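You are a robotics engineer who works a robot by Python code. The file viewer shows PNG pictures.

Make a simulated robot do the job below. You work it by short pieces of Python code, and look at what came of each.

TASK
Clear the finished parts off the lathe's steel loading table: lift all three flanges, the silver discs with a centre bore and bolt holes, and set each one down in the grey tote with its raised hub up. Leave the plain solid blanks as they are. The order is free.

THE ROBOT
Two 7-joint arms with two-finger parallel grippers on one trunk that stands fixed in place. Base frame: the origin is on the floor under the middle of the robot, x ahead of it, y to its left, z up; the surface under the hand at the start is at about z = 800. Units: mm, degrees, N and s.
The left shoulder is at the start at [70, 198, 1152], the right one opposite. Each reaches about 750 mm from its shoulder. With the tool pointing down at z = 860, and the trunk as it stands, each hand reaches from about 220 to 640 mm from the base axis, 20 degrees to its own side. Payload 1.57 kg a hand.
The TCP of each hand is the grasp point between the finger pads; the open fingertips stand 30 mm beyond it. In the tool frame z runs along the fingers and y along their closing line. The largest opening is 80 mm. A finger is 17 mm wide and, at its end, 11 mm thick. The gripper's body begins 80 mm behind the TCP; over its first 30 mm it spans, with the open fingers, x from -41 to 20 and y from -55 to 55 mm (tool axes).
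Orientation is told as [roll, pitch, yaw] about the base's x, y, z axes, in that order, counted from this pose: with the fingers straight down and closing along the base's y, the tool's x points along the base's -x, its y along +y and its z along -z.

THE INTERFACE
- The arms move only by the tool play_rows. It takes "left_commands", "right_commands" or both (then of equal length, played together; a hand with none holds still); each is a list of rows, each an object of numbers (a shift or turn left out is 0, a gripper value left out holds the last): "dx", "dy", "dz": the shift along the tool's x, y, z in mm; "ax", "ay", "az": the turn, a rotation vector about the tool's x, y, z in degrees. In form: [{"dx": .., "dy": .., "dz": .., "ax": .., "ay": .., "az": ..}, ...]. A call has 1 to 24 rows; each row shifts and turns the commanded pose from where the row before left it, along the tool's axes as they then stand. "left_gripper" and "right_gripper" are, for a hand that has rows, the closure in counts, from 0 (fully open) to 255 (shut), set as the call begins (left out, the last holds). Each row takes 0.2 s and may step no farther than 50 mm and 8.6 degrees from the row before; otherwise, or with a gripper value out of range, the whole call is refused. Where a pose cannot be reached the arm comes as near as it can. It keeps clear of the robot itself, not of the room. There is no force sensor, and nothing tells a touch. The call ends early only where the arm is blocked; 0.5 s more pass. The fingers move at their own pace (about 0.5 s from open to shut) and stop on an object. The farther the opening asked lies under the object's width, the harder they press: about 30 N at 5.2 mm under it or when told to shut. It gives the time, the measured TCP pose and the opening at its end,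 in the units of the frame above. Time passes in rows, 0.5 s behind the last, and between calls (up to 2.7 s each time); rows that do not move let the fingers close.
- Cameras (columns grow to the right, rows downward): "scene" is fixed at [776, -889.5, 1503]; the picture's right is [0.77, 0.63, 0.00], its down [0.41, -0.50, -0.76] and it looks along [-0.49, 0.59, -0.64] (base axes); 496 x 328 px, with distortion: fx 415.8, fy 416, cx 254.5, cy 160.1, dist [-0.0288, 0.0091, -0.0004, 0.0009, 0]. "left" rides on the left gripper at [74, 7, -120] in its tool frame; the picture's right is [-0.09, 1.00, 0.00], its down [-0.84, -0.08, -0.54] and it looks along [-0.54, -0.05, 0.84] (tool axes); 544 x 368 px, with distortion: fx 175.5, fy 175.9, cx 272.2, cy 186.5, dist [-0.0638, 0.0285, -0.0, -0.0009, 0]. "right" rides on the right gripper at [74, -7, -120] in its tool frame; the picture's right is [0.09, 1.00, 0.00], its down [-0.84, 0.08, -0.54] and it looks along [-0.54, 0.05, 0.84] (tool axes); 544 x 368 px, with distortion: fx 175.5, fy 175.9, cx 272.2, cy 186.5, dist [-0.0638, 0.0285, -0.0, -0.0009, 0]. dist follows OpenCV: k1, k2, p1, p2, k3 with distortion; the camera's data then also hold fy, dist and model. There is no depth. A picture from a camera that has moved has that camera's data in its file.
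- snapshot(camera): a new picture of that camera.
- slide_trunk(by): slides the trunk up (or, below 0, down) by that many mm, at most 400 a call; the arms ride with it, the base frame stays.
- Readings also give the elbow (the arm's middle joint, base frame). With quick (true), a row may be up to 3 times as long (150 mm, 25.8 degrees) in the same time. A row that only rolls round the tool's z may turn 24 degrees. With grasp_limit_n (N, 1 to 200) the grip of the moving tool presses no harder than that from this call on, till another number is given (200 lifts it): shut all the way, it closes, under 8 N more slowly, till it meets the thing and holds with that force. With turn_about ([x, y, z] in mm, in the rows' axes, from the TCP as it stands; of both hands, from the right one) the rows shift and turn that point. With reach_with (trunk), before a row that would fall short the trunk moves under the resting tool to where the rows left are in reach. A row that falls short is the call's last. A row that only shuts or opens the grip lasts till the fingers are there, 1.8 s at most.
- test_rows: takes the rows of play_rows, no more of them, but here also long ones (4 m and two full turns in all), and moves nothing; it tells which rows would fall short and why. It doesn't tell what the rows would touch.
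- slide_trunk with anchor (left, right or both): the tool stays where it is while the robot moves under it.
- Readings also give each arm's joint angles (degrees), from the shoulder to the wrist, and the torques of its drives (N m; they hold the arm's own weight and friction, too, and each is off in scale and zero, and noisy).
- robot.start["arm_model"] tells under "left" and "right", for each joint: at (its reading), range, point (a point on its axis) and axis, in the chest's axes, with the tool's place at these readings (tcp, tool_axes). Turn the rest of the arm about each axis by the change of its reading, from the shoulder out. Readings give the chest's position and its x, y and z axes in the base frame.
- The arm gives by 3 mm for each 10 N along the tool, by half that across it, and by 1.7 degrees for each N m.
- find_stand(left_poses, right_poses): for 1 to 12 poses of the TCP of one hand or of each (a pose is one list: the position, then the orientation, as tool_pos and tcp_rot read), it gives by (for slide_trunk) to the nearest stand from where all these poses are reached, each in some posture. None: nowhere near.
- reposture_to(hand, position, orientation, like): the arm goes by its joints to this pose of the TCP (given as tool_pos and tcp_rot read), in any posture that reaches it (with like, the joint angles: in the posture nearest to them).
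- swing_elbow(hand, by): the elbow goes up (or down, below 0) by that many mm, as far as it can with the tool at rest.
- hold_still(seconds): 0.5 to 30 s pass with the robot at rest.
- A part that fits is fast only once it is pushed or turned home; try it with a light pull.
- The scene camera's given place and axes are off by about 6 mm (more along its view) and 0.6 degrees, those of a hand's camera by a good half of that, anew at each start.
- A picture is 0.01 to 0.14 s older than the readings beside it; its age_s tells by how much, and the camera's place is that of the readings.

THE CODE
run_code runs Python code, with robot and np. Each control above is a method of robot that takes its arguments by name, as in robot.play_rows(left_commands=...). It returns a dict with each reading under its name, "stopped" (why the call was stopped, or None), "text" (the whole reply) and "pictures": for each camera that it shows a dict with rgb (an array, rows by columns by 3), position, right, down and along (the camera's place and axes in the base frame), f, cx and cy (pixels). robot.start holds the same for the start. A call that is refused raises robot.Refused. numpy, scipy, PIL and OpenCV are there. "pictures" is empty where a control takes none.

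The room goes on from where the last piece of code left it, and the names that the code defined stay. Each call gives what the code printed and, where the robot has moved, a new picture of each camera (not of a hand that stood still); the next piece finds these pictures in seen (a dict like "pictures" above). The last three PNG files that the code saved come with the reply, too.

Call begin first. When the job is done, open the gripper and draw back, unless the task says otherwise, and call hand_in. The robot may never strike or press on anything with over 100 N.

Request:
begin()

```text
The code runs in /workdir/runs/start0.
t: 0.0
left_tool_pos: [435.8, -29.6, 1128.0]
left_tcp_rot: [0.0, 0.1, 0.0]
left_grip_width: 79.8
left_joint angles: [112.3, 11.6, -79.4, 85.4, 111.4, -105.8, 78.9]
left_joint torques: [10.81, 1.28, 5.92, -2.0, -0.67, -0.08, 0.01]
left_elbow: [299.9, 224.4, 1252.5]
right_tool_pos: [336.4, -399.8, 1156.7]
right_tcp_rot: [0.2, 0.1, 0.0]
right_grip_width: 79.9
right_joint angles: [20.3, 112.0, 10.4, 109.4, 122.0, -110.6, 23.4]
right_joint torques: [2.83, 7.69, 5.21, -2.04, -0.56, 0.1, -0.01]
right_elbow: [60.5, -428.4, 1252.1]
trunk travel left (down, up): [-725.0, 215.0]
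chest position: [1.9, -1.8, 1150.6]
chest axes: [[1.0, -0.0002, -0.0021], [0.0002, 1.0, 0.0014], [0.0021, -0.0014, 1.0]]
at 0 s; pictures: scene, right, left
```

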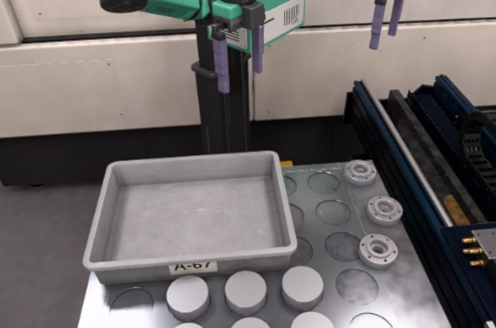

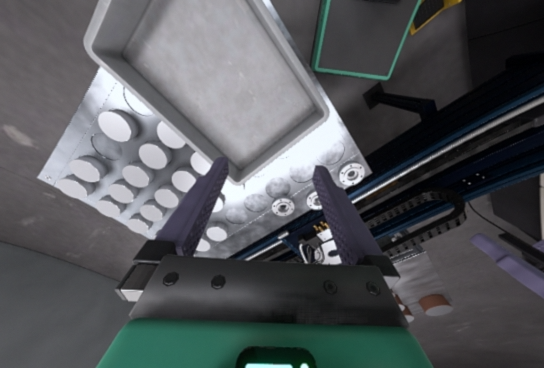

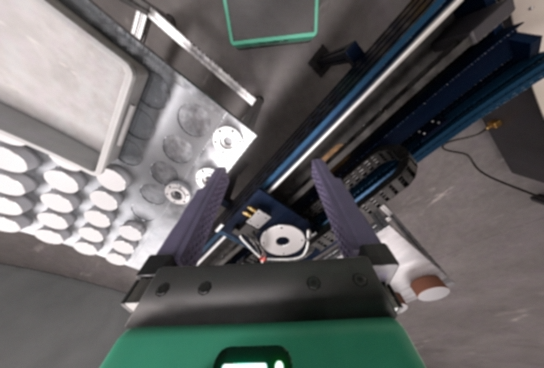

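```python
import cv2, json
from PIL import Image
s=robot.start
print(s.keys())
for k,v in s['pictures'].items():
    print(k,{a:(b if a!='rgb' else b.shape) for a,b in v.items()})
print(s['arm_model'])
def big(p,name,sc=3,box=None):
    im=p['rgb']
    if box is not None:
        im=im[box[1]:box[3],box[0]:box[2]]
    Image.fromarray(cv2.resize(im,None,fx=sc,fy=sc,interpolation=cv2.INTER_CUBIC)).save(name)
for k in s['pictures']: big(s['pictures'][k],k+'.png')
```

```text
dict_keys(['stopped', 'text', 't', 'left_tool_pos', 'left_tcp_rot', 'left_grip_width', 'left_joint angles', 'left_joint torques', 'left_elbow', 'right_tool_pos', 'right_tcp_rot', 'right_grip_width', 'right_joint angles', 'right_joint torques', 'right_elbow', 'trunk travel left (down, up)', 'chest position', 'chest axes', 'pictures', 'arm_model'])
scene {'position': array([ 776. , -889.5, 1503. ]), 'right': array([0.7726, 0.6349, 0.    ]), 'down': array([ 0.409 , -0.4978, -0.7648]), 'along': array([-0.4855,  0.5909, -0.6443]), 'f': 415.8, 'cx': 254.5, 'cy': 160.1, 'fy': 416.0, 'dist': array([-0.0288,  0.0091, -0.0004,  0.0009,  0.    ]), 'model': 'radial', 'age_s': 0.046, 'rgb': (328, 496, 3)}
right {'position': array([ 264.4, -405.8, 1277. ]), 'right': array([-9.350e-02,  9.956e-01,  8.000e-04]), 'down': array([0.8375, 0.0783, 0.5409]), 'along': array([ 0.5385,  0.0514, -0.8411]), 'f': 175.5, 'cx': 272.2, 'cy': 186.5, 'fy': 175.9, 'dist': array([-0.0638,  0.0285, -0.    , -0.0009,  0.    ]), 'model': 'radial', 'age_s': 0.033, 'rgb': (368, 544, 3)}
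left {'position': array([ 363.2,  -24.2, 1247.6]), 'right': array([0.0929, 0.9957, 0.0015]), 'down': array([ 0.8375, -0.0789,  0.5407]), 'along': array([ 0.5385, -0.049 , -0.8412]), 'f': 175.5, 'cx': 272.2, 'cy': 186.5, 'fy': 175.9, 'dist': array([-0.0638,  0.0285, -0.    , -0.0009,  0.    ]), 'model': 'radial', 'age_s': 0.032, 'rgb': (368, 544, 3)}
{'left': {'at': [112.34, 11.63, -79.45, 85.39, 111.38, -105.84, 78.87], 'range': [[-66.0, 170.0], [-23.0, 147.0], [-147.0, 147.0], [2.0, 144.0], [-164.0, 164.0], [-115.0, 115.0], [-172.0, 172.0]], 'point': [[67.5, 135.1, 0.3], [67.5, 200.0, 0.2], [135.4, 215.1, 28.2], [296.8, 223.7, 100.5], [338.6, 145.4, 135.4], [430.9, -26.4, 189.0], [431.0, -26.5, 134.0]], 'axis': [[0.0, -1.0, 0.0014], [-0.3822, 0.0013, 0.9241], [-0.9051, -0.202, -0.374], [0.4098, -0.1806, -0.8941], [-0.1855, 0.9432, -0.2755], [-0.981, -0.1938, -0.0028], [-0.0033, 0.0021, 1.0]], 'slides': [False, False, False, False, False, False, False], 'tcp': [431.6, -26.8, -21.0], 'tool_axes': [[-1.0, -0.0008, -0.0033], [-0.0008, 1.0, -0.0021], [0.0033, -0.0021, -1.0]]}, 'right': {'at': [20.3, 111.98, 10.39, 109.42, 122.01, -110.61, 23.36], 'range': [[-66.0, 170.0], [-23.0, 147.0], [-147.0, 147.0], [2.0, 144.0], [-164.0, 164.0], [-115.0, 115.0], [-172.0, 172.0]], 'point': [[67.5, -131.9, 0.6], [67.5, -196.7, 0.7], [57.7, -266.2, 27.1], [58.9, -426.4, 102.6], [141.7, -416.1, 148.7], [330.9, -396.5, 217.6], [331.1, -396.6, 162.6]], 'axis': [[0.0, -1.0, 0.0014], [-0.9372, -0.0005, -0.3489], [-0.1306, -0.9268, 0.3521], [-0.4872, 0.3692, 0.7914], [0.8577, 0.3725, 0.3543], [0.3974, -0.9177, 0.0029], [0.0034, -0.0017, -1.0]], 'slides': [False, False, False, False, False, False, False], 'tcp': [331.6, -396.9, 7.6], 'tool_axes': [[-1.0, -0.0009, -0.0034], [-0.0008, 1.0, -0.0017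], [0.0034, -0.0017, -1.0]]}}
at 0 s; pictures: scene.png, right.png, left.png
```

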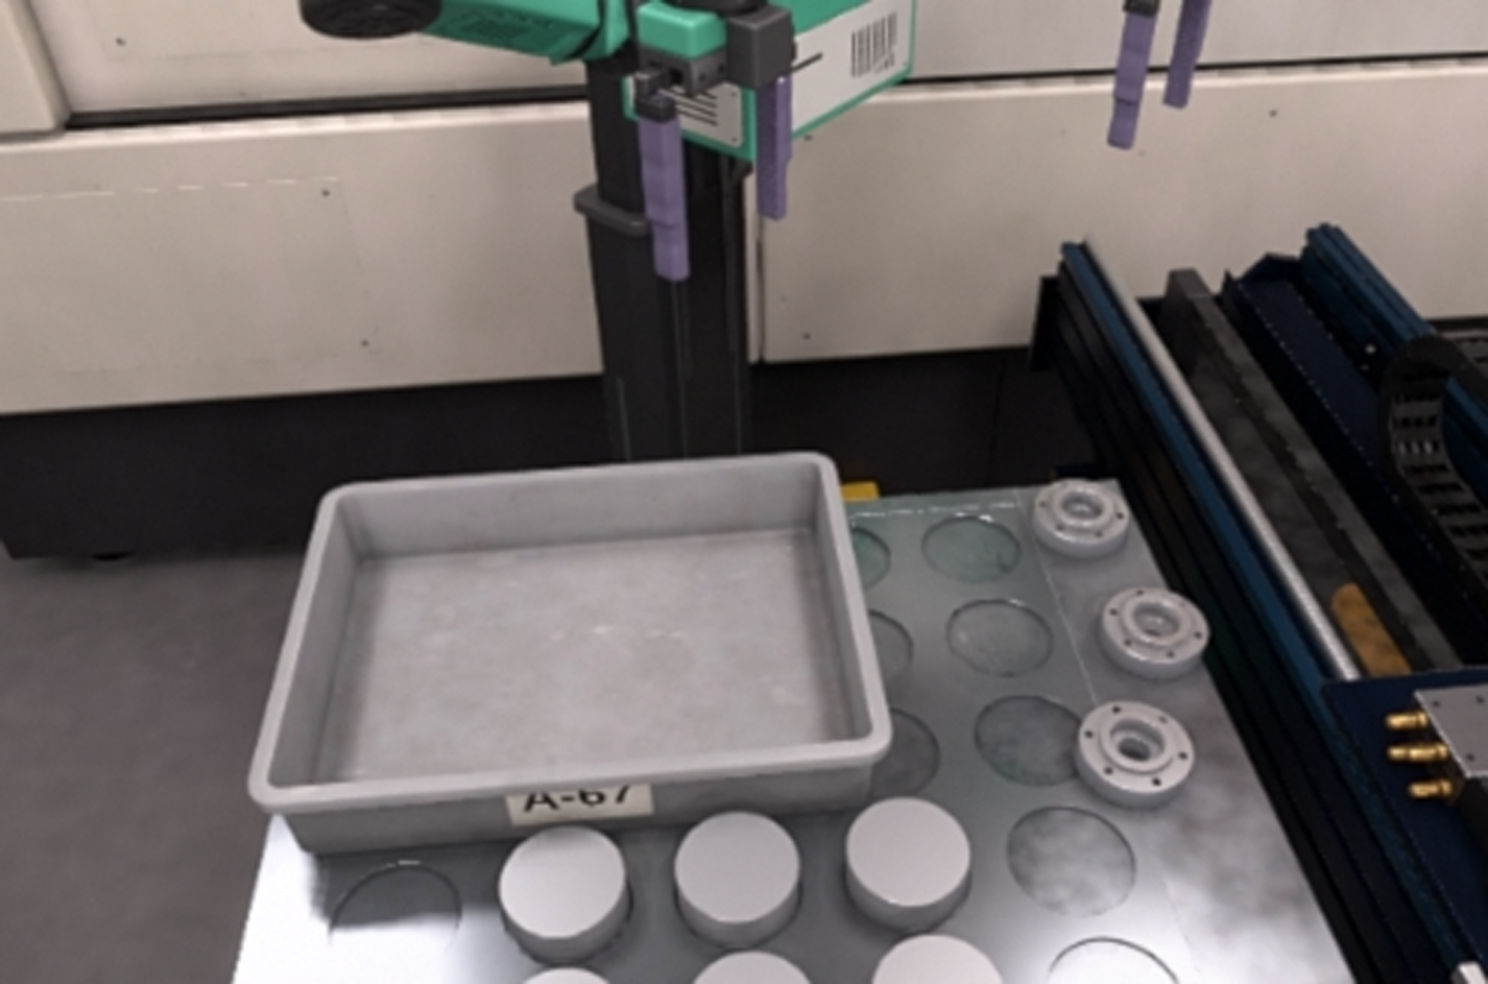

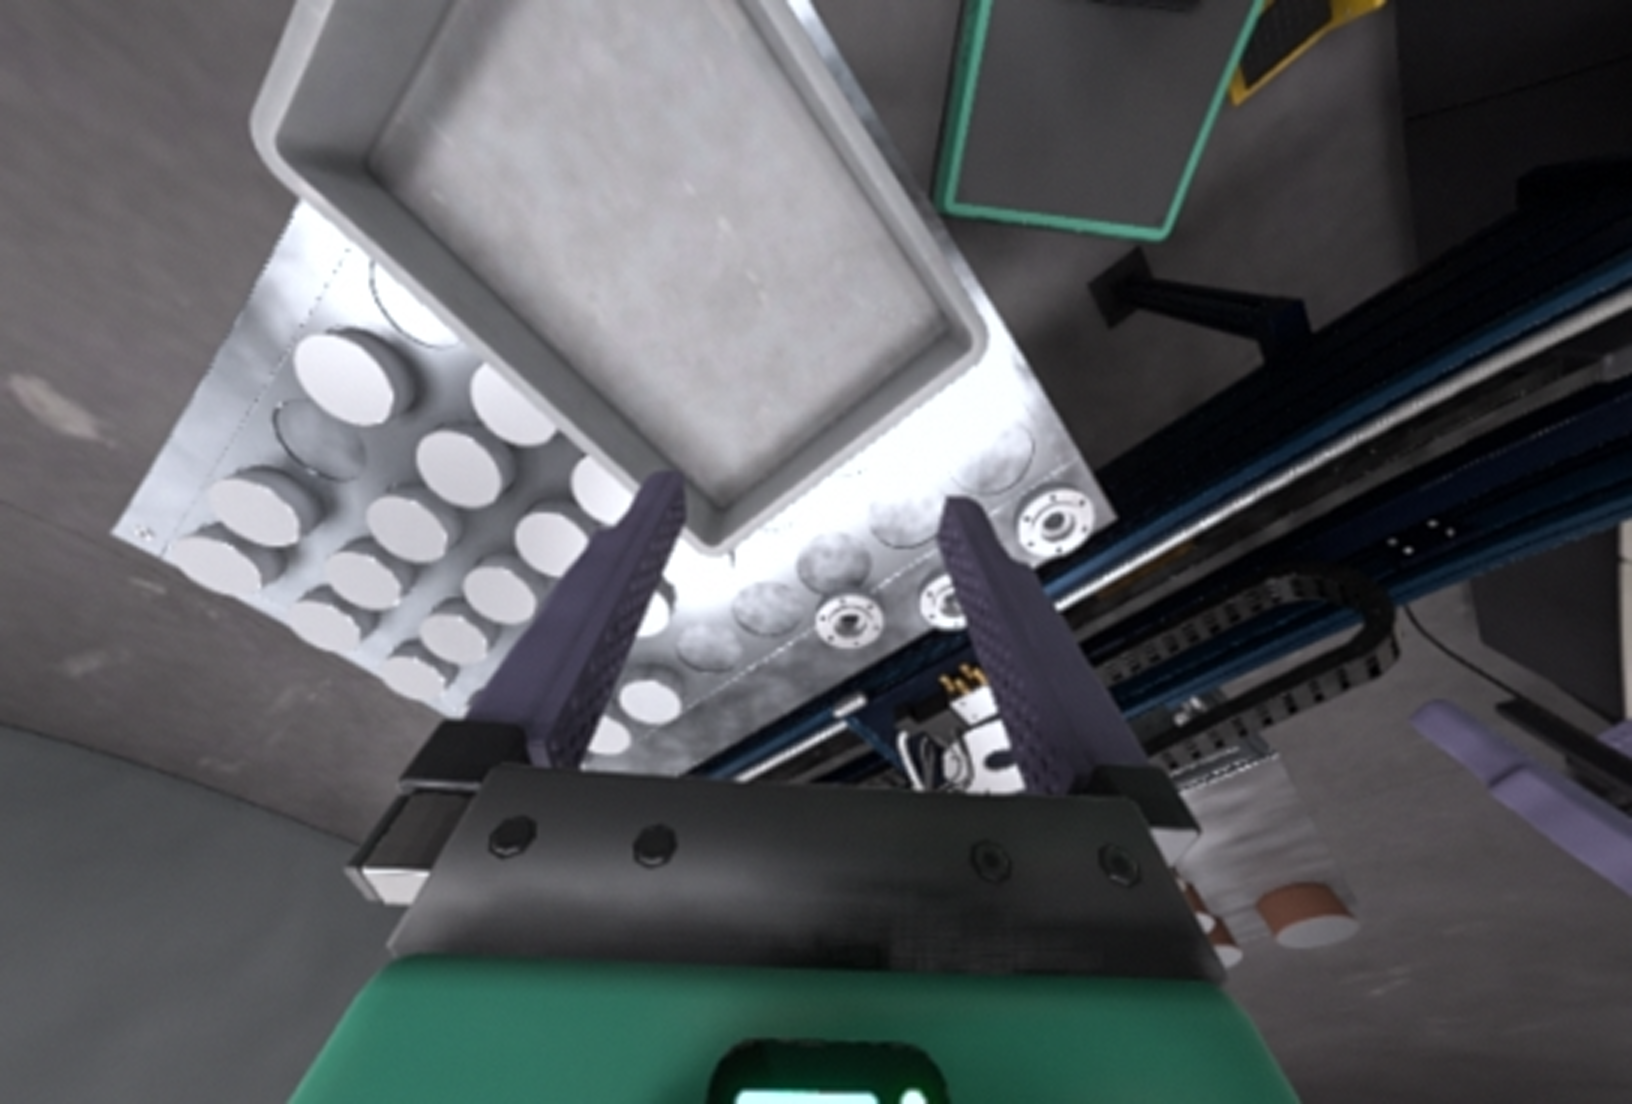

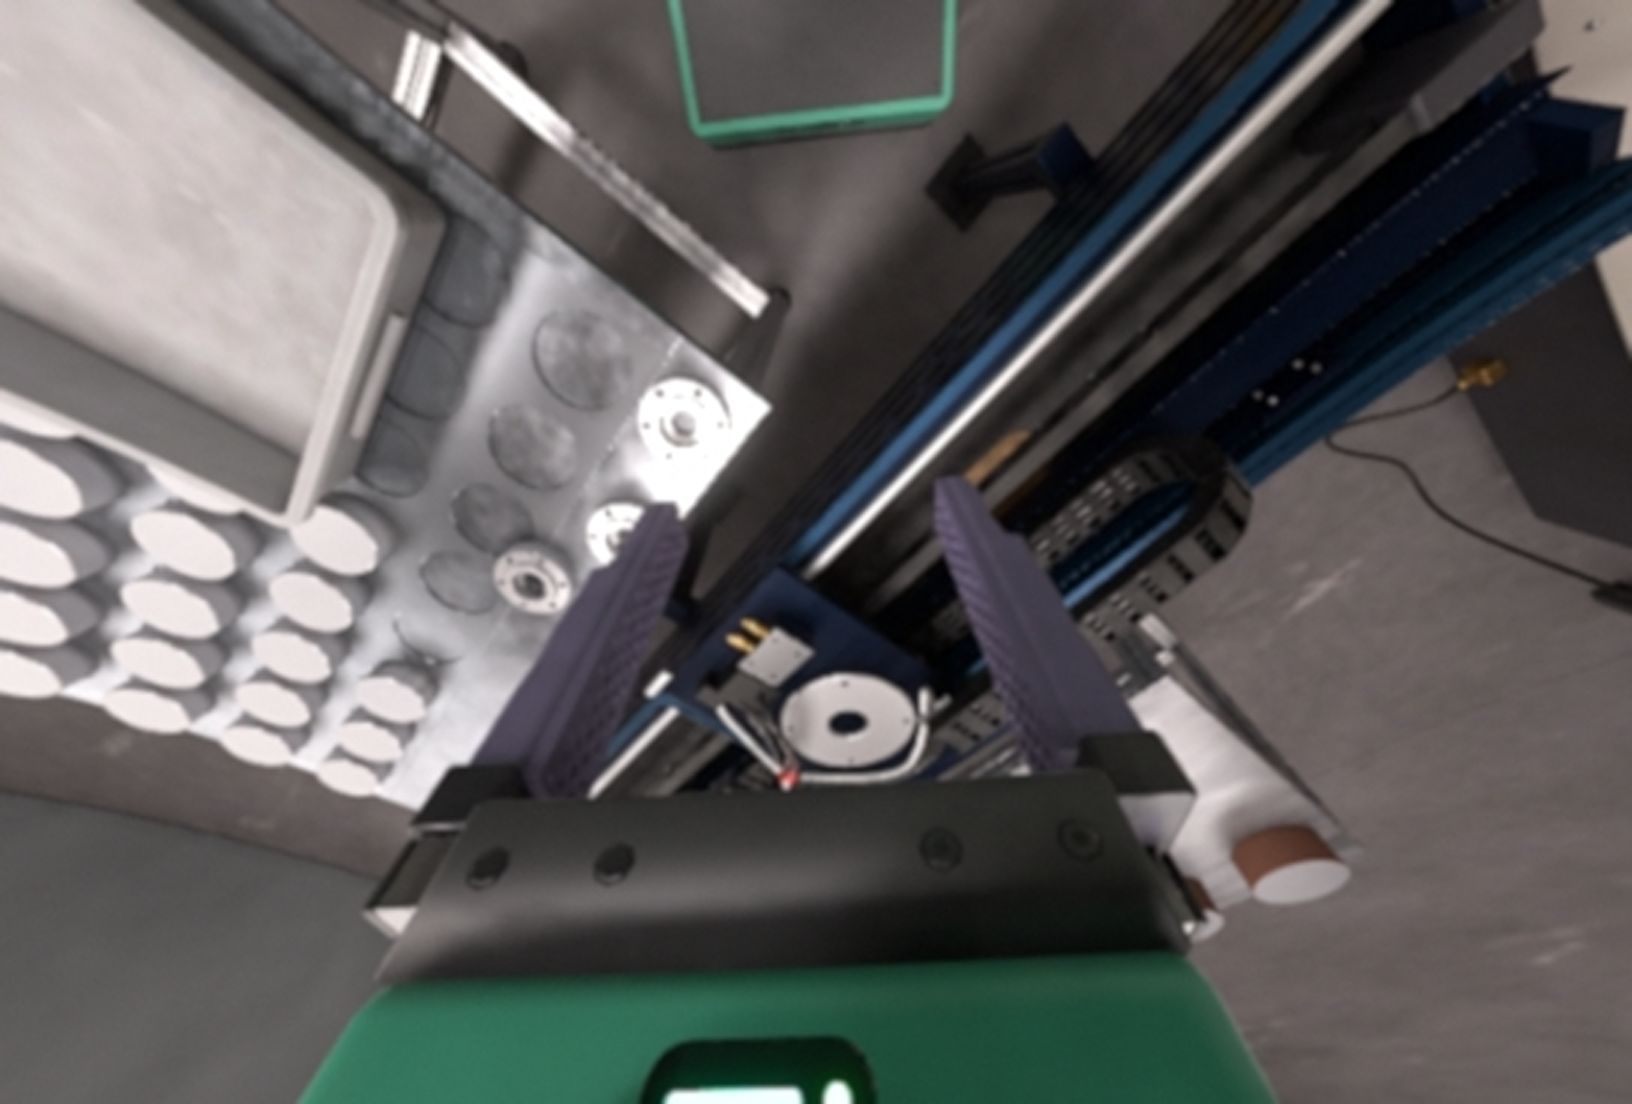

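```python
from scipy.spatial.transform import Rotation as Rot
def K(p): return np.array([[p['f'],0,p['cx']],[0,p['fy'],p['cy']],[0,0,1.]])
def Rc(p): return np.array([p['right'],p['down'],p['along']]).T
def ray(p,uv):
    n=cv2.undistortPointsIter(np.array([[uv]],float),K(p),np.array(p['dist'],float),None,None,(3,100,1e-9))[0,0]
    d=Rc(p)@np.array([n[0],n[1],1.]); return np.array(p['position'],float),d/np.linalg.norm(d)
def onz(p,uv,z):
    o,d=ray(p,uv); return o+d*(z-o[2])/d[2]
def proj(p,X):
    X=np.atleast_2d(np.array(X,float)); c=(X-p['position'])@Rc(p)
    return cv2.projectPoints(c,np.zeros(3),np.zeros(3),K(p),np.array(p['dist'],float))[0][:,0]
def tri(obs):
    A=np.zeros((3,3));b=np.zeros(3);rs=[ray(p,uv) for p,uv in obs]
    for o,d in rs:
        M=np.eye(3)-np.outer(d,d);A+=M;b+=M@o
    X=np.linalg.solve(A,b)
    return X,[round(float(np.linalg.norm(np.cross(X-o,d))),1) for o,d in rs]
def u3(x,y,sc=3,ox=0,oy=0): return ((x+.5)/sc-.5+ox,(y+.5)/sc-.5+oy)
np.set_printoptions(precision=1,suppress=True)
P0=s['pictures']
for n,a,b,c in [('A',(1080,507),(1057,520),(684,423)),('B',(1155,620),(945,602),(618,535)),('C',(1136,742),(850,620),(531,580))]:
    print(n,tri([(P0['scene'],u3(*a)),(P0['right'],u3(*b)),(P0['left'],u3(*c))]))
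print('table corner',tri([(P0['scene'],u3(1115,480)),(P0['right'],u3(1115,520)),(P0['left'],u3(771,407))]))
print('tote c1',tri([(P0['scene'],u3(825,458)),(P0['right'],u3(980,345)),(P0['left'],u3(395,205))]))
print('tote c2',tri([(P0['scene'],u3(882,745)),(P0['right'],u3(720,548)),(P0['left'],u3(295,520))]))
print('tote c3',tri([(P0['scene'],u3(256,798)),(P0['right'],u3(258,135))]))
for uv in [(330,492),(825,458),(882,745),(256,798)]: print(onz(P0['scene'],u3(*uv),875))
for uv in [(1080,507),(1155,620),(1136,742)]: print(onz(P0['scene'],u3(*uv),830))
big(P0['scene'],'z.png',8,(320,145,420,285))
```

```text
A (array([ 487.8, -143.7,  830.5]), [7.2, 7.3, 0.6])
B (array([ 590.8, -229.4,  833.1]), [11.7, 9.1, 6.1])
C (array([ 630.2, -331. ,  828.4]), [8.1, 6.0, 2.4])
table corner (array([487.8, -74. , 813.9]), [6.4, 6.1, 0.7])
tote c1 (array([ 326.4, -274.5,  880. ]), [6.6, 7.7, 2.5])
tote c2 (array([ 520.1, -468.1,  876.3]), [3.5, 3.8, 1.6])
tote c3 (array([ 252.1, -740.2,  878.1]), [3.8, 3.8])
[  50.2 -537.9  875. ]
[ 321.8 -260.5  875. ]
[ 522.  -464.6  875. ]
[ 253.8 -737.9  875. ]
[ 489.1 -133.6  830. ]
[ 593.8 -211.8  830. ]
[ 634.7 -323.9  830. ]
at 0 s; pictures: z.png
```

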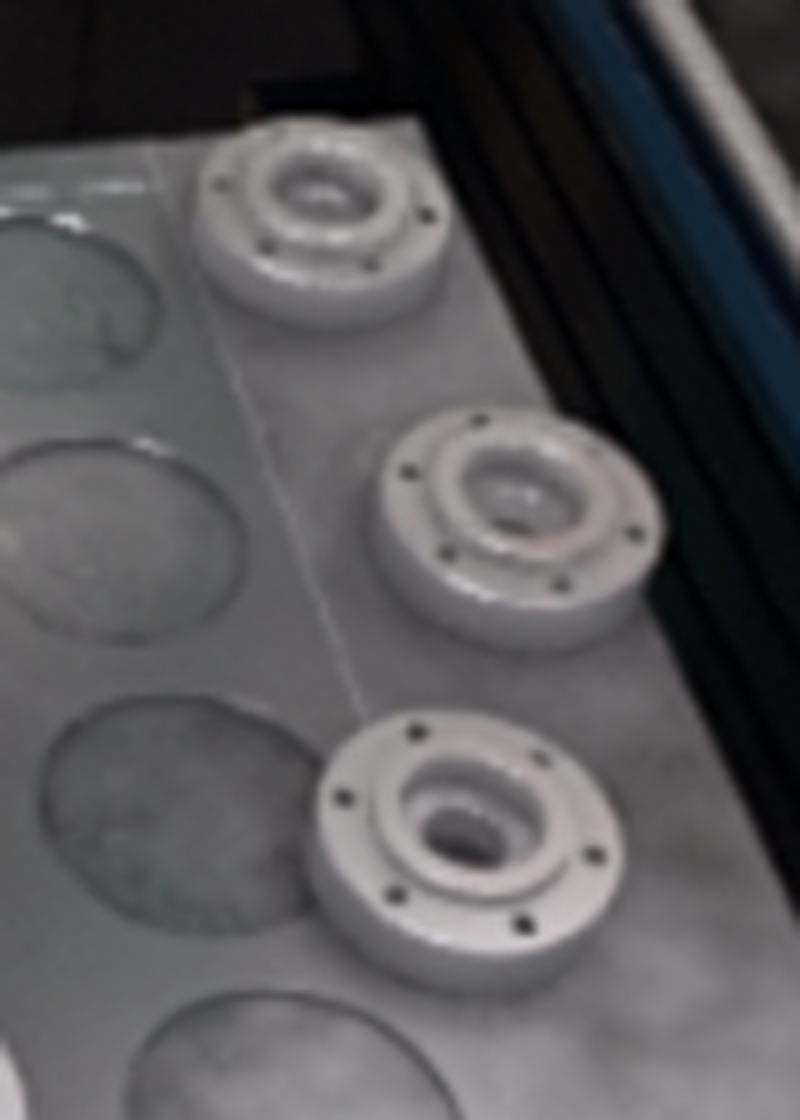

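```python
R0=np.diag([-1.,1,-1])
def RR(rpy): return Rot.from_euler('xyz',rpy,degrees=True).as_matrix()@R0
def rpy_of(R): return Rot.from_matrix(R@R0).as_euler('xyz',degrees=True)
last=dict(s)
def upd(r):
    global last
    last={**last,**r}
    return r
def pose(h): return np.array(last[h+'_tool_pos'],float),RR(last[h+'_tcp_rot'])
def mkrows(p0,Ra,p1,Rb,step=30,astep=6,nmin=1,ease=False):
    p0=np.array(p0,float);p1=np.array(p1,float)
    rv=Rot.from_matrix(Ra.T@Rb).as_rotvec()
    n=max(nmin,int(np.ceil(np.linalg.norm(p1-p0)/step)),int(np.ceil(np.degrees(np.linalg.norm(rv))/astep)))
    if ease:
        n=int(np.ceil(n*1.5)); ts=(1-np.cos(np.linspace(0,np.pi,n+1)))/2
    else: ts=np.linspace(0,1,n+1)
    rows=[]
    for a,b in zip(ts[:-1],ts[1:]):
        Rk=Ra@Rot.from_rotvec(rv*a).as_matrix()
        d=Rk.T@((p1-p0)*(b-a)); w=np.degrees(rv)*(b-a)
        rows.append(dict(dx=float(d[0]),dy=float(d[1]),dz=float(d[2]),ax=float(w[0]),ay=float(w[1]),az=float(w[2])))
    return rows
def show(h):
    print(h,'t',last['t'],'pos',last[h+'_tool_pos'],'rot',last[h+'_tcp_rot'],'w',last[h+'_grip_width'],'stopped',last['stopped'])
    print('   q',last[h+'_joint angles'],'tq',last[h+'_joint torques'],'elbow',last[h+'_elbow'],'chest',last['chest position'])
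def go(h,p,rpy=None,step=30,astep=6,ease=True,test=False,**kw):
    p0,Ra=pose(h); Rb=Ra if rpy is None else RR(rpy)
    rows=mkrows(p0,Ra,p,Rb,step,astep,ease=ease)
    if test:
        rows=mkrows(p0,Ra,p,Rb,step,astep)
        print(robot.test_rows(**{h+'_commands':rows})['text']);return
    for i in range(0,len(rows),24):
        r=upd(robot.play_rows(**{h+'_commands':rows[i:i+24]},**kw))
        if r['stopped']: break
    show(h); return r
for p,o in [([488,-143,845],[0,0,0]),([591,-225,845],[0,0,0]),([591,-225,845],[0,-15,0]),([630,-331,845],[0,0,-14]),([630,-331,845],[0,-15,-14]),([630,-331,845],[0,-25,-14]),([287,-505,845],[0,0,0])]:
    print(p,o,robot.find_stand(right_poses=[p+o])['text'])
go('right',[520,-250,980],[0,0,0],test=True)
# rail features
print('carriage plate',tri([(P0['right'],u3(975,705)),(P0['left'],u3(775,655))]))
print('brass',tri([(P0['scene'],u3(1390,720)),(P0['left'],u3(745,622))]))
```

```text
[488, -143, 845] [0, 0, 0] by: 0.0
[591, -225, 845] [0, 0, 0] by: None
[591, -225, 845] [0, -15, 0] by: -100.0
[630, -331, 845] [0, 0, -14] by: None
[630, -331, 845] [0, -15, -14] by: -100.0
[630, -331, 845] [0, -25, -14] by: -100.0
[287, -505, 845] [0, 0, 0] by: 0.0
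every row is in reach
carriage plate (array([ 824.1, -121.6,  750.1]), [4.1, 4.1])
brass (array([ 754.8, -141.6,  769.6]), [7.8, 7.8])
at 0 s; pictures: scene
```

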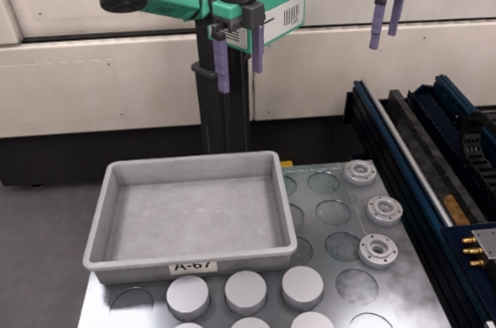

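```python
go('left',[400,130,1180],[0,0,0],test=True)
go('left',[400,130,1180],[0,0,0])
go('right',[520,-250,1150],[0,0,0])
go('right',[520,-250,980],[0,0,0])
views=[]
def snap(c='right'):
    p=robot.snapshot(camera=c)['pictures'][c]; views.append(p); return p
p=snap(); big(p,'r.png',3)
```

```text
every row is in reach
left t 2.9 pos [399.3, 130.4, 1180.3] rot [0.1, 0.1, 0.0] w 79.8 stopped None
   q [130.0, 42.3, -88.5, 103.6, 127.0, -109.2, 68.2] tq [9.02, -1.19, 5.27, -3.25, -0.66, -0.13, 0.06] elbow [226.3, 346.7, 1282.7] chest [2.5, -2.0, 1149.9]
right t 6.3 pos [517.6, -251.3, 1151.0] rot [-0.2, 0.0, 0.1] w 79.9 stopped None
   q [-43.4, 145.8, 57.4, 72.3, 125.7, -99.1, 29.8] tq [9.41, 2.66, 4.58, -3.02, -0.57, 0.09, 0.0] elbow [231.3, -319.2, 1300.8] chest [3.9, 0.4, 1150.3]
right t 8.5 pos [520.3, -248.6, 979.3] rot [-0.2, 0.0, 0.1] w 79.9 stopped None
   q [-53.9, 138.9, 47.8, 91.3, 116.8, -74.6, 36.4] tq [9.45, 2.07, 5.22, -2.78, -0.62, 0.2, -0.03] elbow [244.6, -346.4, 1258.8] chest [4.1, 0.4, 1150.3]
at 9 s; pictures: scene, right, left, r.png
```

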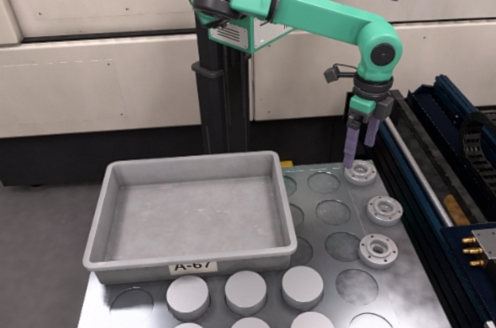

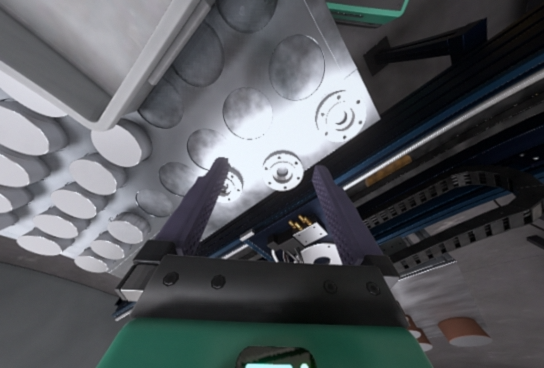

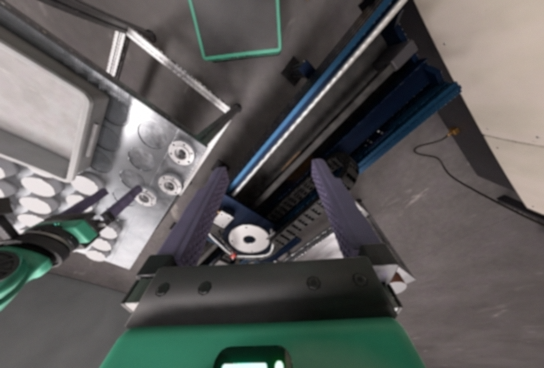

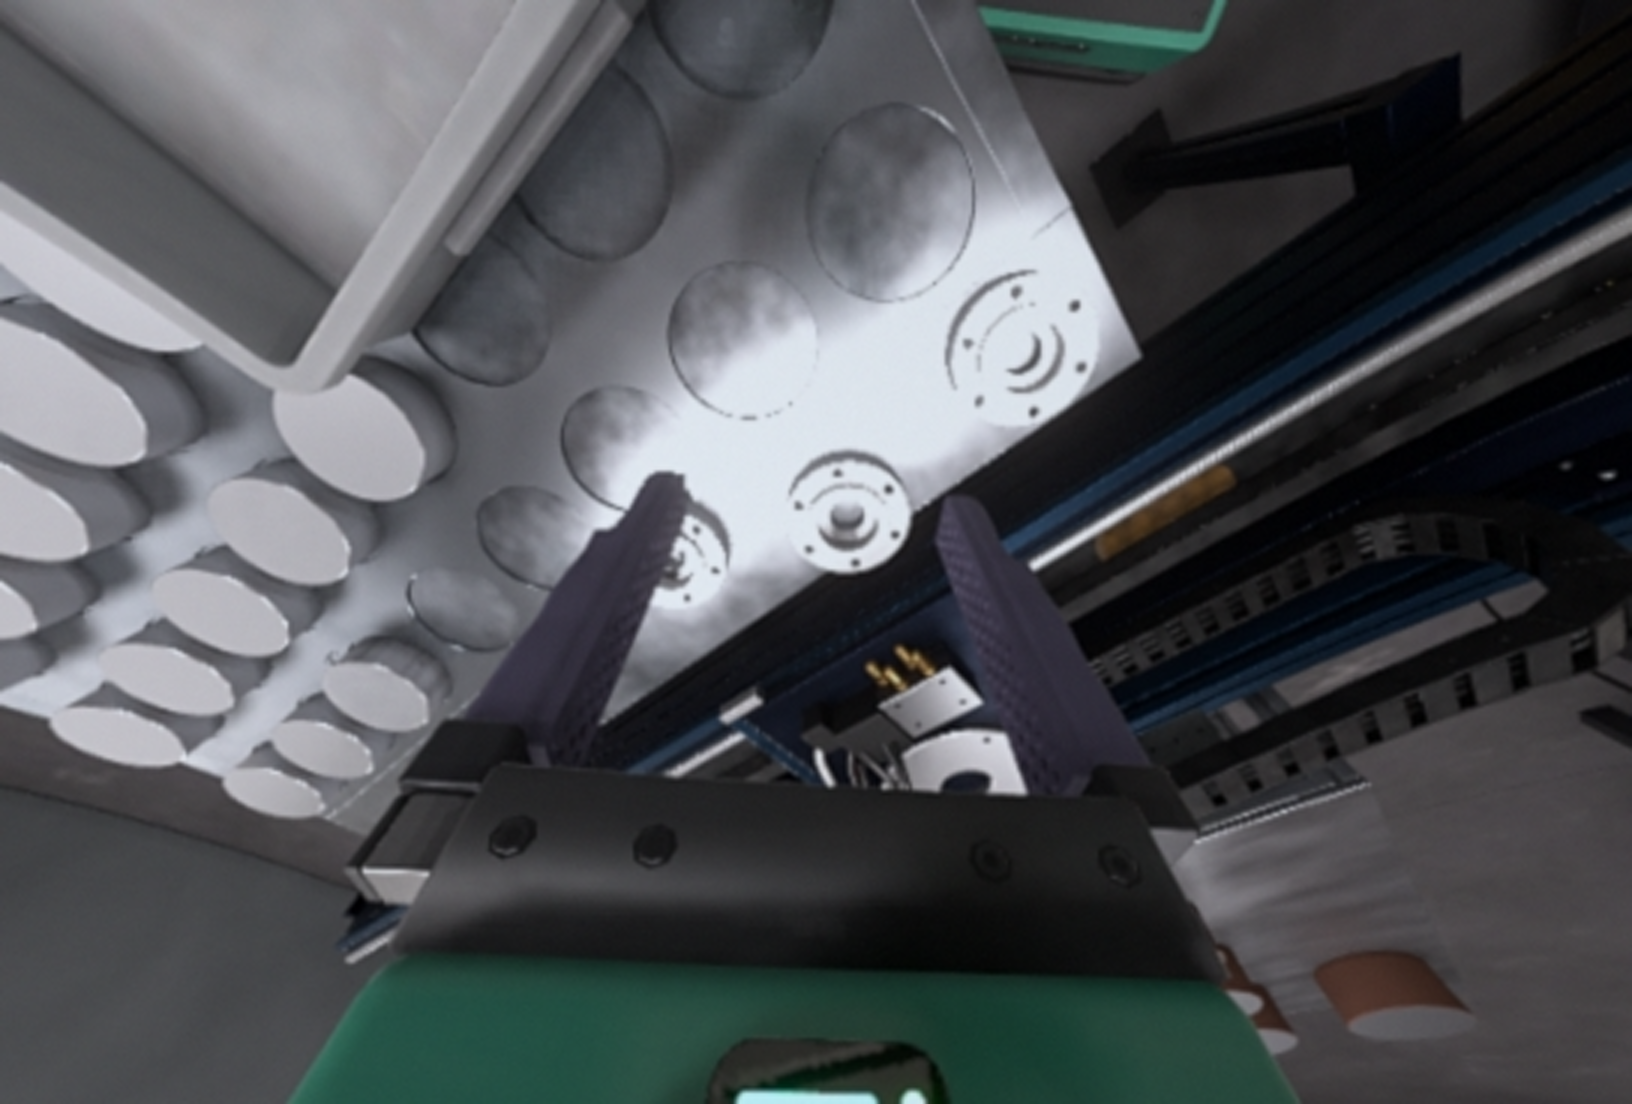

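```python
for p_ in [[540,-143,910],[490,-143,910],[440,-143,910]]:
    go('right',p_,[0,0,0]); snap()
def crop(p,X,half=50,sc=8):
    c=proj(p,X)[0]; x0=int(round(c[0]))-half; y0=int(round(c[1]))-half
    im=cv2.copyMakeBorder(p['rgb'],200,200,200,200,cv2.BORDER_CONSTANT)[y0+200:y0+200+2*half,x0+200:x0+200+2*half]
    return cv2.resize(im,None,fx=sc,fy=sc,interpolation=cv2.INTER_CUBIC),(x0,y0)
A=np.array([488,-143,828.])
ims=[crop(v,A,50,7) for v in views]
print([o for _,o in ims])
Image.fromarray(np.vstack([np.hstack([ims[0][0],ims[1][0]]),np.hstack([ims[2][0],ims[3][0]])])).save('c.png')
```

```text
right t 10.0 pos [533.1, -179.8, 933.7] rot [-0.1, -0.1, 0.0] w 79.9 stopped None
   q [-65.9, 146.7, 55.6, 88.5, 111.4, -71.1, 45.6] tq [11.31, 0.7, 5.25, -1.69, -0.59, 0.2, -0.02] elbow [276.0, -317.1, 1225.3] chest [4.3, 0.6, 1149.8]
right t 11.2 pos [491.1, -142.5, 910.6] rot [0.2, 0.0, 0.0] w 79.9 stopped None
   q [-64.0, 146.1, 53.0, 102.3, 108.1, -65.2, 57.4] tq [9.42, 1.08, 5.78, -2.15, -0.43, 0.12, -0.05] elbow [273.5, -319.5, 1233.3] chest [3.9, 0.7, 1149.8]
right t 12.3 pos [440.7, -143.6, 909.1] rot [0.3, 0.0, 0.0] w 79.9 stopped None
   q [-58.1, 140.0, 49.2, 117.6, 104.3, -62.9, 65.4] tq [8.09, 1.88, 5.56, -1.62, -0.42, 0.04, 0.02] elbow [253.2, -343.1, 1243.0] chest [3.9, 0.6, 1149.8]
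[(294, 65), (256, 56), (220, 94), (217, 130)]
at 12 s; pictures: scene, right, c.png
```

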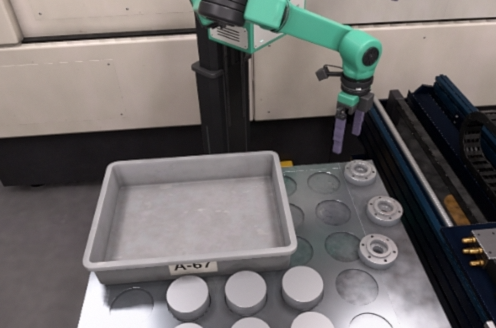

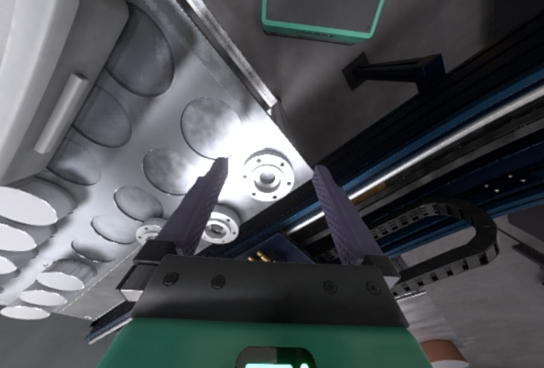

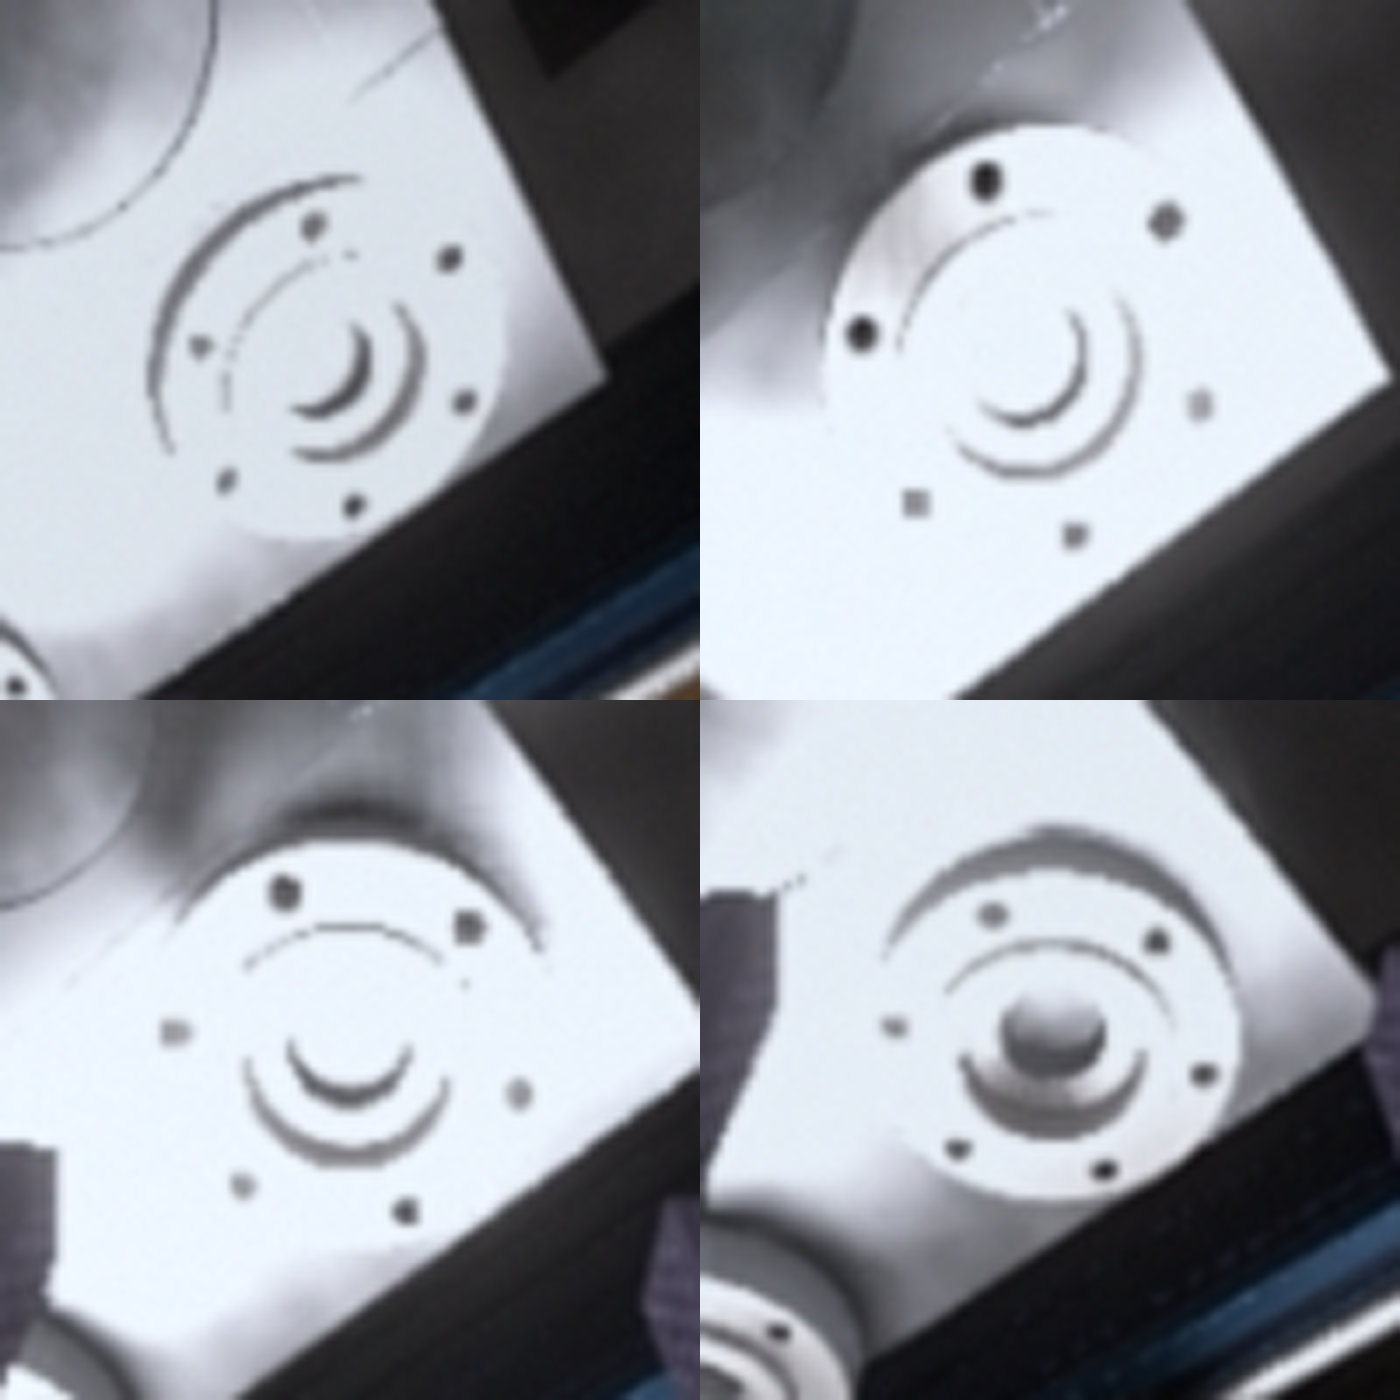

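```python
H=[[(313,226),(450,258),(464,402),(354,505),(227,481),(201,346)],
   [(986-700,181),(1166-700,221),(1200-700,405),(1075-700,536),(916-700,503),(862-700,333)],
   [(285,893-700),(469,927-700),(519,1094-700),(405,1211-700),(243,1186-700),(175,1031-700)],
   [(992-700,914-700),(1157-700,941-700),(1204-700,1074-700),(1104-700,1170-700),(958-700,1149-700),(894-700,1026-700)]]
HA=[[u3(x,y,7,*ims[i][1]) for x,y in H[i]] for i in range(4)]
pts=[]
for j in range(6):
    X,e=tri([(views[i],HA[i][j]) for i in range(4)]); pts.append(X); print(X,e)
pts=np.array(pts);c=pts.mean(0);print(c,np.linalg.norm(pts-c,axis=1))
print('corner',tri([(views[0],u3(609,378,7,*ims[0][1])),(views[1],u3(693,380,7,*ims[1][1]))]))
for i,l in [(1,[(1040-700,124),(826-700,330),(880-700,205)]),(2,[(350,840-700),(200,905-700),(500,895-700)]),(3,[(1050-700,868-700),(1241-700,1050-700),(1050-700,1200-700),(930-700,1165-700),(1190-700,1165-700)]),(0,[(505,350),(300,540),(440,485)])]:
    ci=np.mean([onz(views[i],uv,c[2]) for uv in HA[i]],0)
    print(i,ci,[round(np.linalg.norm(onz(views[i],u3(*uv,7,*ims[i][1]),c[2])-ci),1) for uv in l])
big(views[3],'r.png',6,(190,130,360,280))
```

```text
[ 464.4 -156.7  819.1] [0.9, 0.4, 0.2, 0.4]
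[ 467.2 -125.3  818.4] [0.7, 0.4, 0.2, 0.1]
[ 495.7 -112.2  818.8] [0.6, 0.4, 0.2, 0.2]
[ 521.2 -130.2  819. ] [0.6, 0.3, 0.4, 0.1]
[ 518.5 -161.4  819.2] [0.8, 0.5, 0.2, 0.2]
[ 489.9 -174.7  819.5] [1.2, 0.4, 0.5, 0.4]
[ 492.8 -143.4  819. ] [31.4 31.4 31.3 31.3 31.3 31.4]
corner (array([489.2, -72.5, 805.3]), [0.3, 0.3])
1 [ 492.6 -143.7  819. ] [np.float64(37.8), np.float64(37.7), np.float64(38.2)]
2 [ 492.6 -143.5  819. ] [np.float64(37.9), np.float64(37.1), np.float64(38.7)]
3 [ 492.6 -143.5  819. ] [np.float64(38.8), np.float64(38.1), np.float64(37.6), np.float64(38.6), np.float64(40.6)]
0 [ 493.5 -142.9  819. ] [np.float64(37.4), np.float64(37.8), np.float64(38.5)]
at 12 s; pictures: r.png
```

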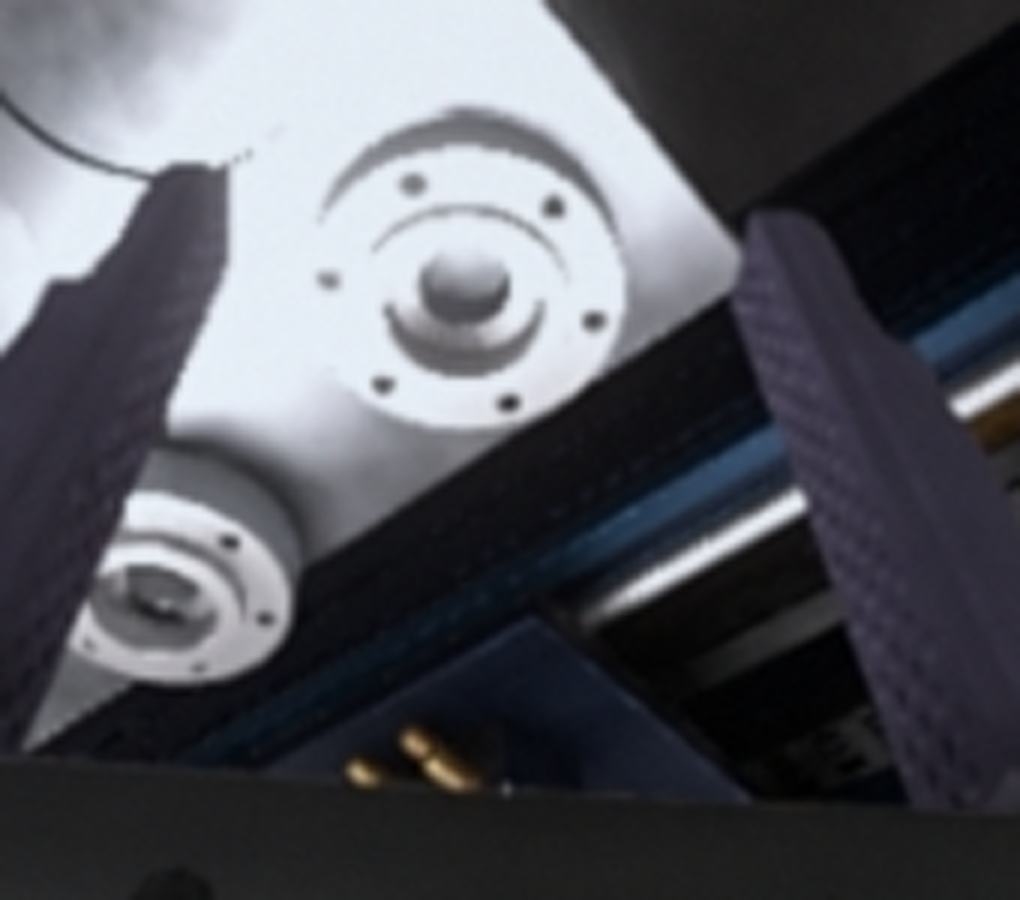

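```python
def draw(p,polys,name,sc=6,box=(190,130,360,280)):
    im=cv2.resize(p['rgb'][box[1]:box[3],box[0]:box[2]],None,fx=sc,fy=sc,interpolation=cv2.INTER_CUBIC).copy()
    for P,col in polys:
        uv=(proj(p,P)-box[:2]+.5)*sc-.5
        cv2.polylines(im,[np.round(uv*16).astype(np.int32)],False,col,1,cv2.LINE_AA,4)
    if name: Image.fromarray(im).save(name)
    return im
def fingers(t,R,w=80):
    out=[]
    for sg in (1,-1):
        y=sg*w/2
        for L in ([[8.5,y,-40],[8.5,y,30],[-8.5,y,30],[-8.5,y,-40]],[[8.5,y,30],[8.5,y+sg*11,30],[-8.5,y+sg*11,30],[-8.5,y,30]]):
            L=np.array(L,float); L=np.vstack([np.linspace(a,b,8) for a,b in zip(L[:-1],L[1:])])
            out.append((t+L@R.T,(255,255,0)))
    return out
def circ(c,r,dz=0):
    a=np.linspace(0,2*np.pi,90); return np.array(c)+np.c_[r*np.cos(a),r*np.sin(a),0*a+dz]
A=c.copy()
t,R=pose('right')
print(R.T@(views[3]['position']-t), R.T@Rc(views[3]))
draw(views[3],fingers(t,R)+[(circ(A,38),(255,0,0)),(circ(A,38,-19),(0,160,0))],'r.png',9,(195,135,350,260))
draw(P0['scene'],[(circ(A,38),(255,0,0)),(circ(A,38,-19),(0,160,0))],'s.png',8,(320,145,420,285));
```

```text
[  73.4   -4.2 -122.4] [[ 0.1 -0.8 -0.5]
 [ 1.   0.1  0. ]
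 [ 0.  -0.5  0.8]]
at 12 s; pictures: r.png, s.png
```

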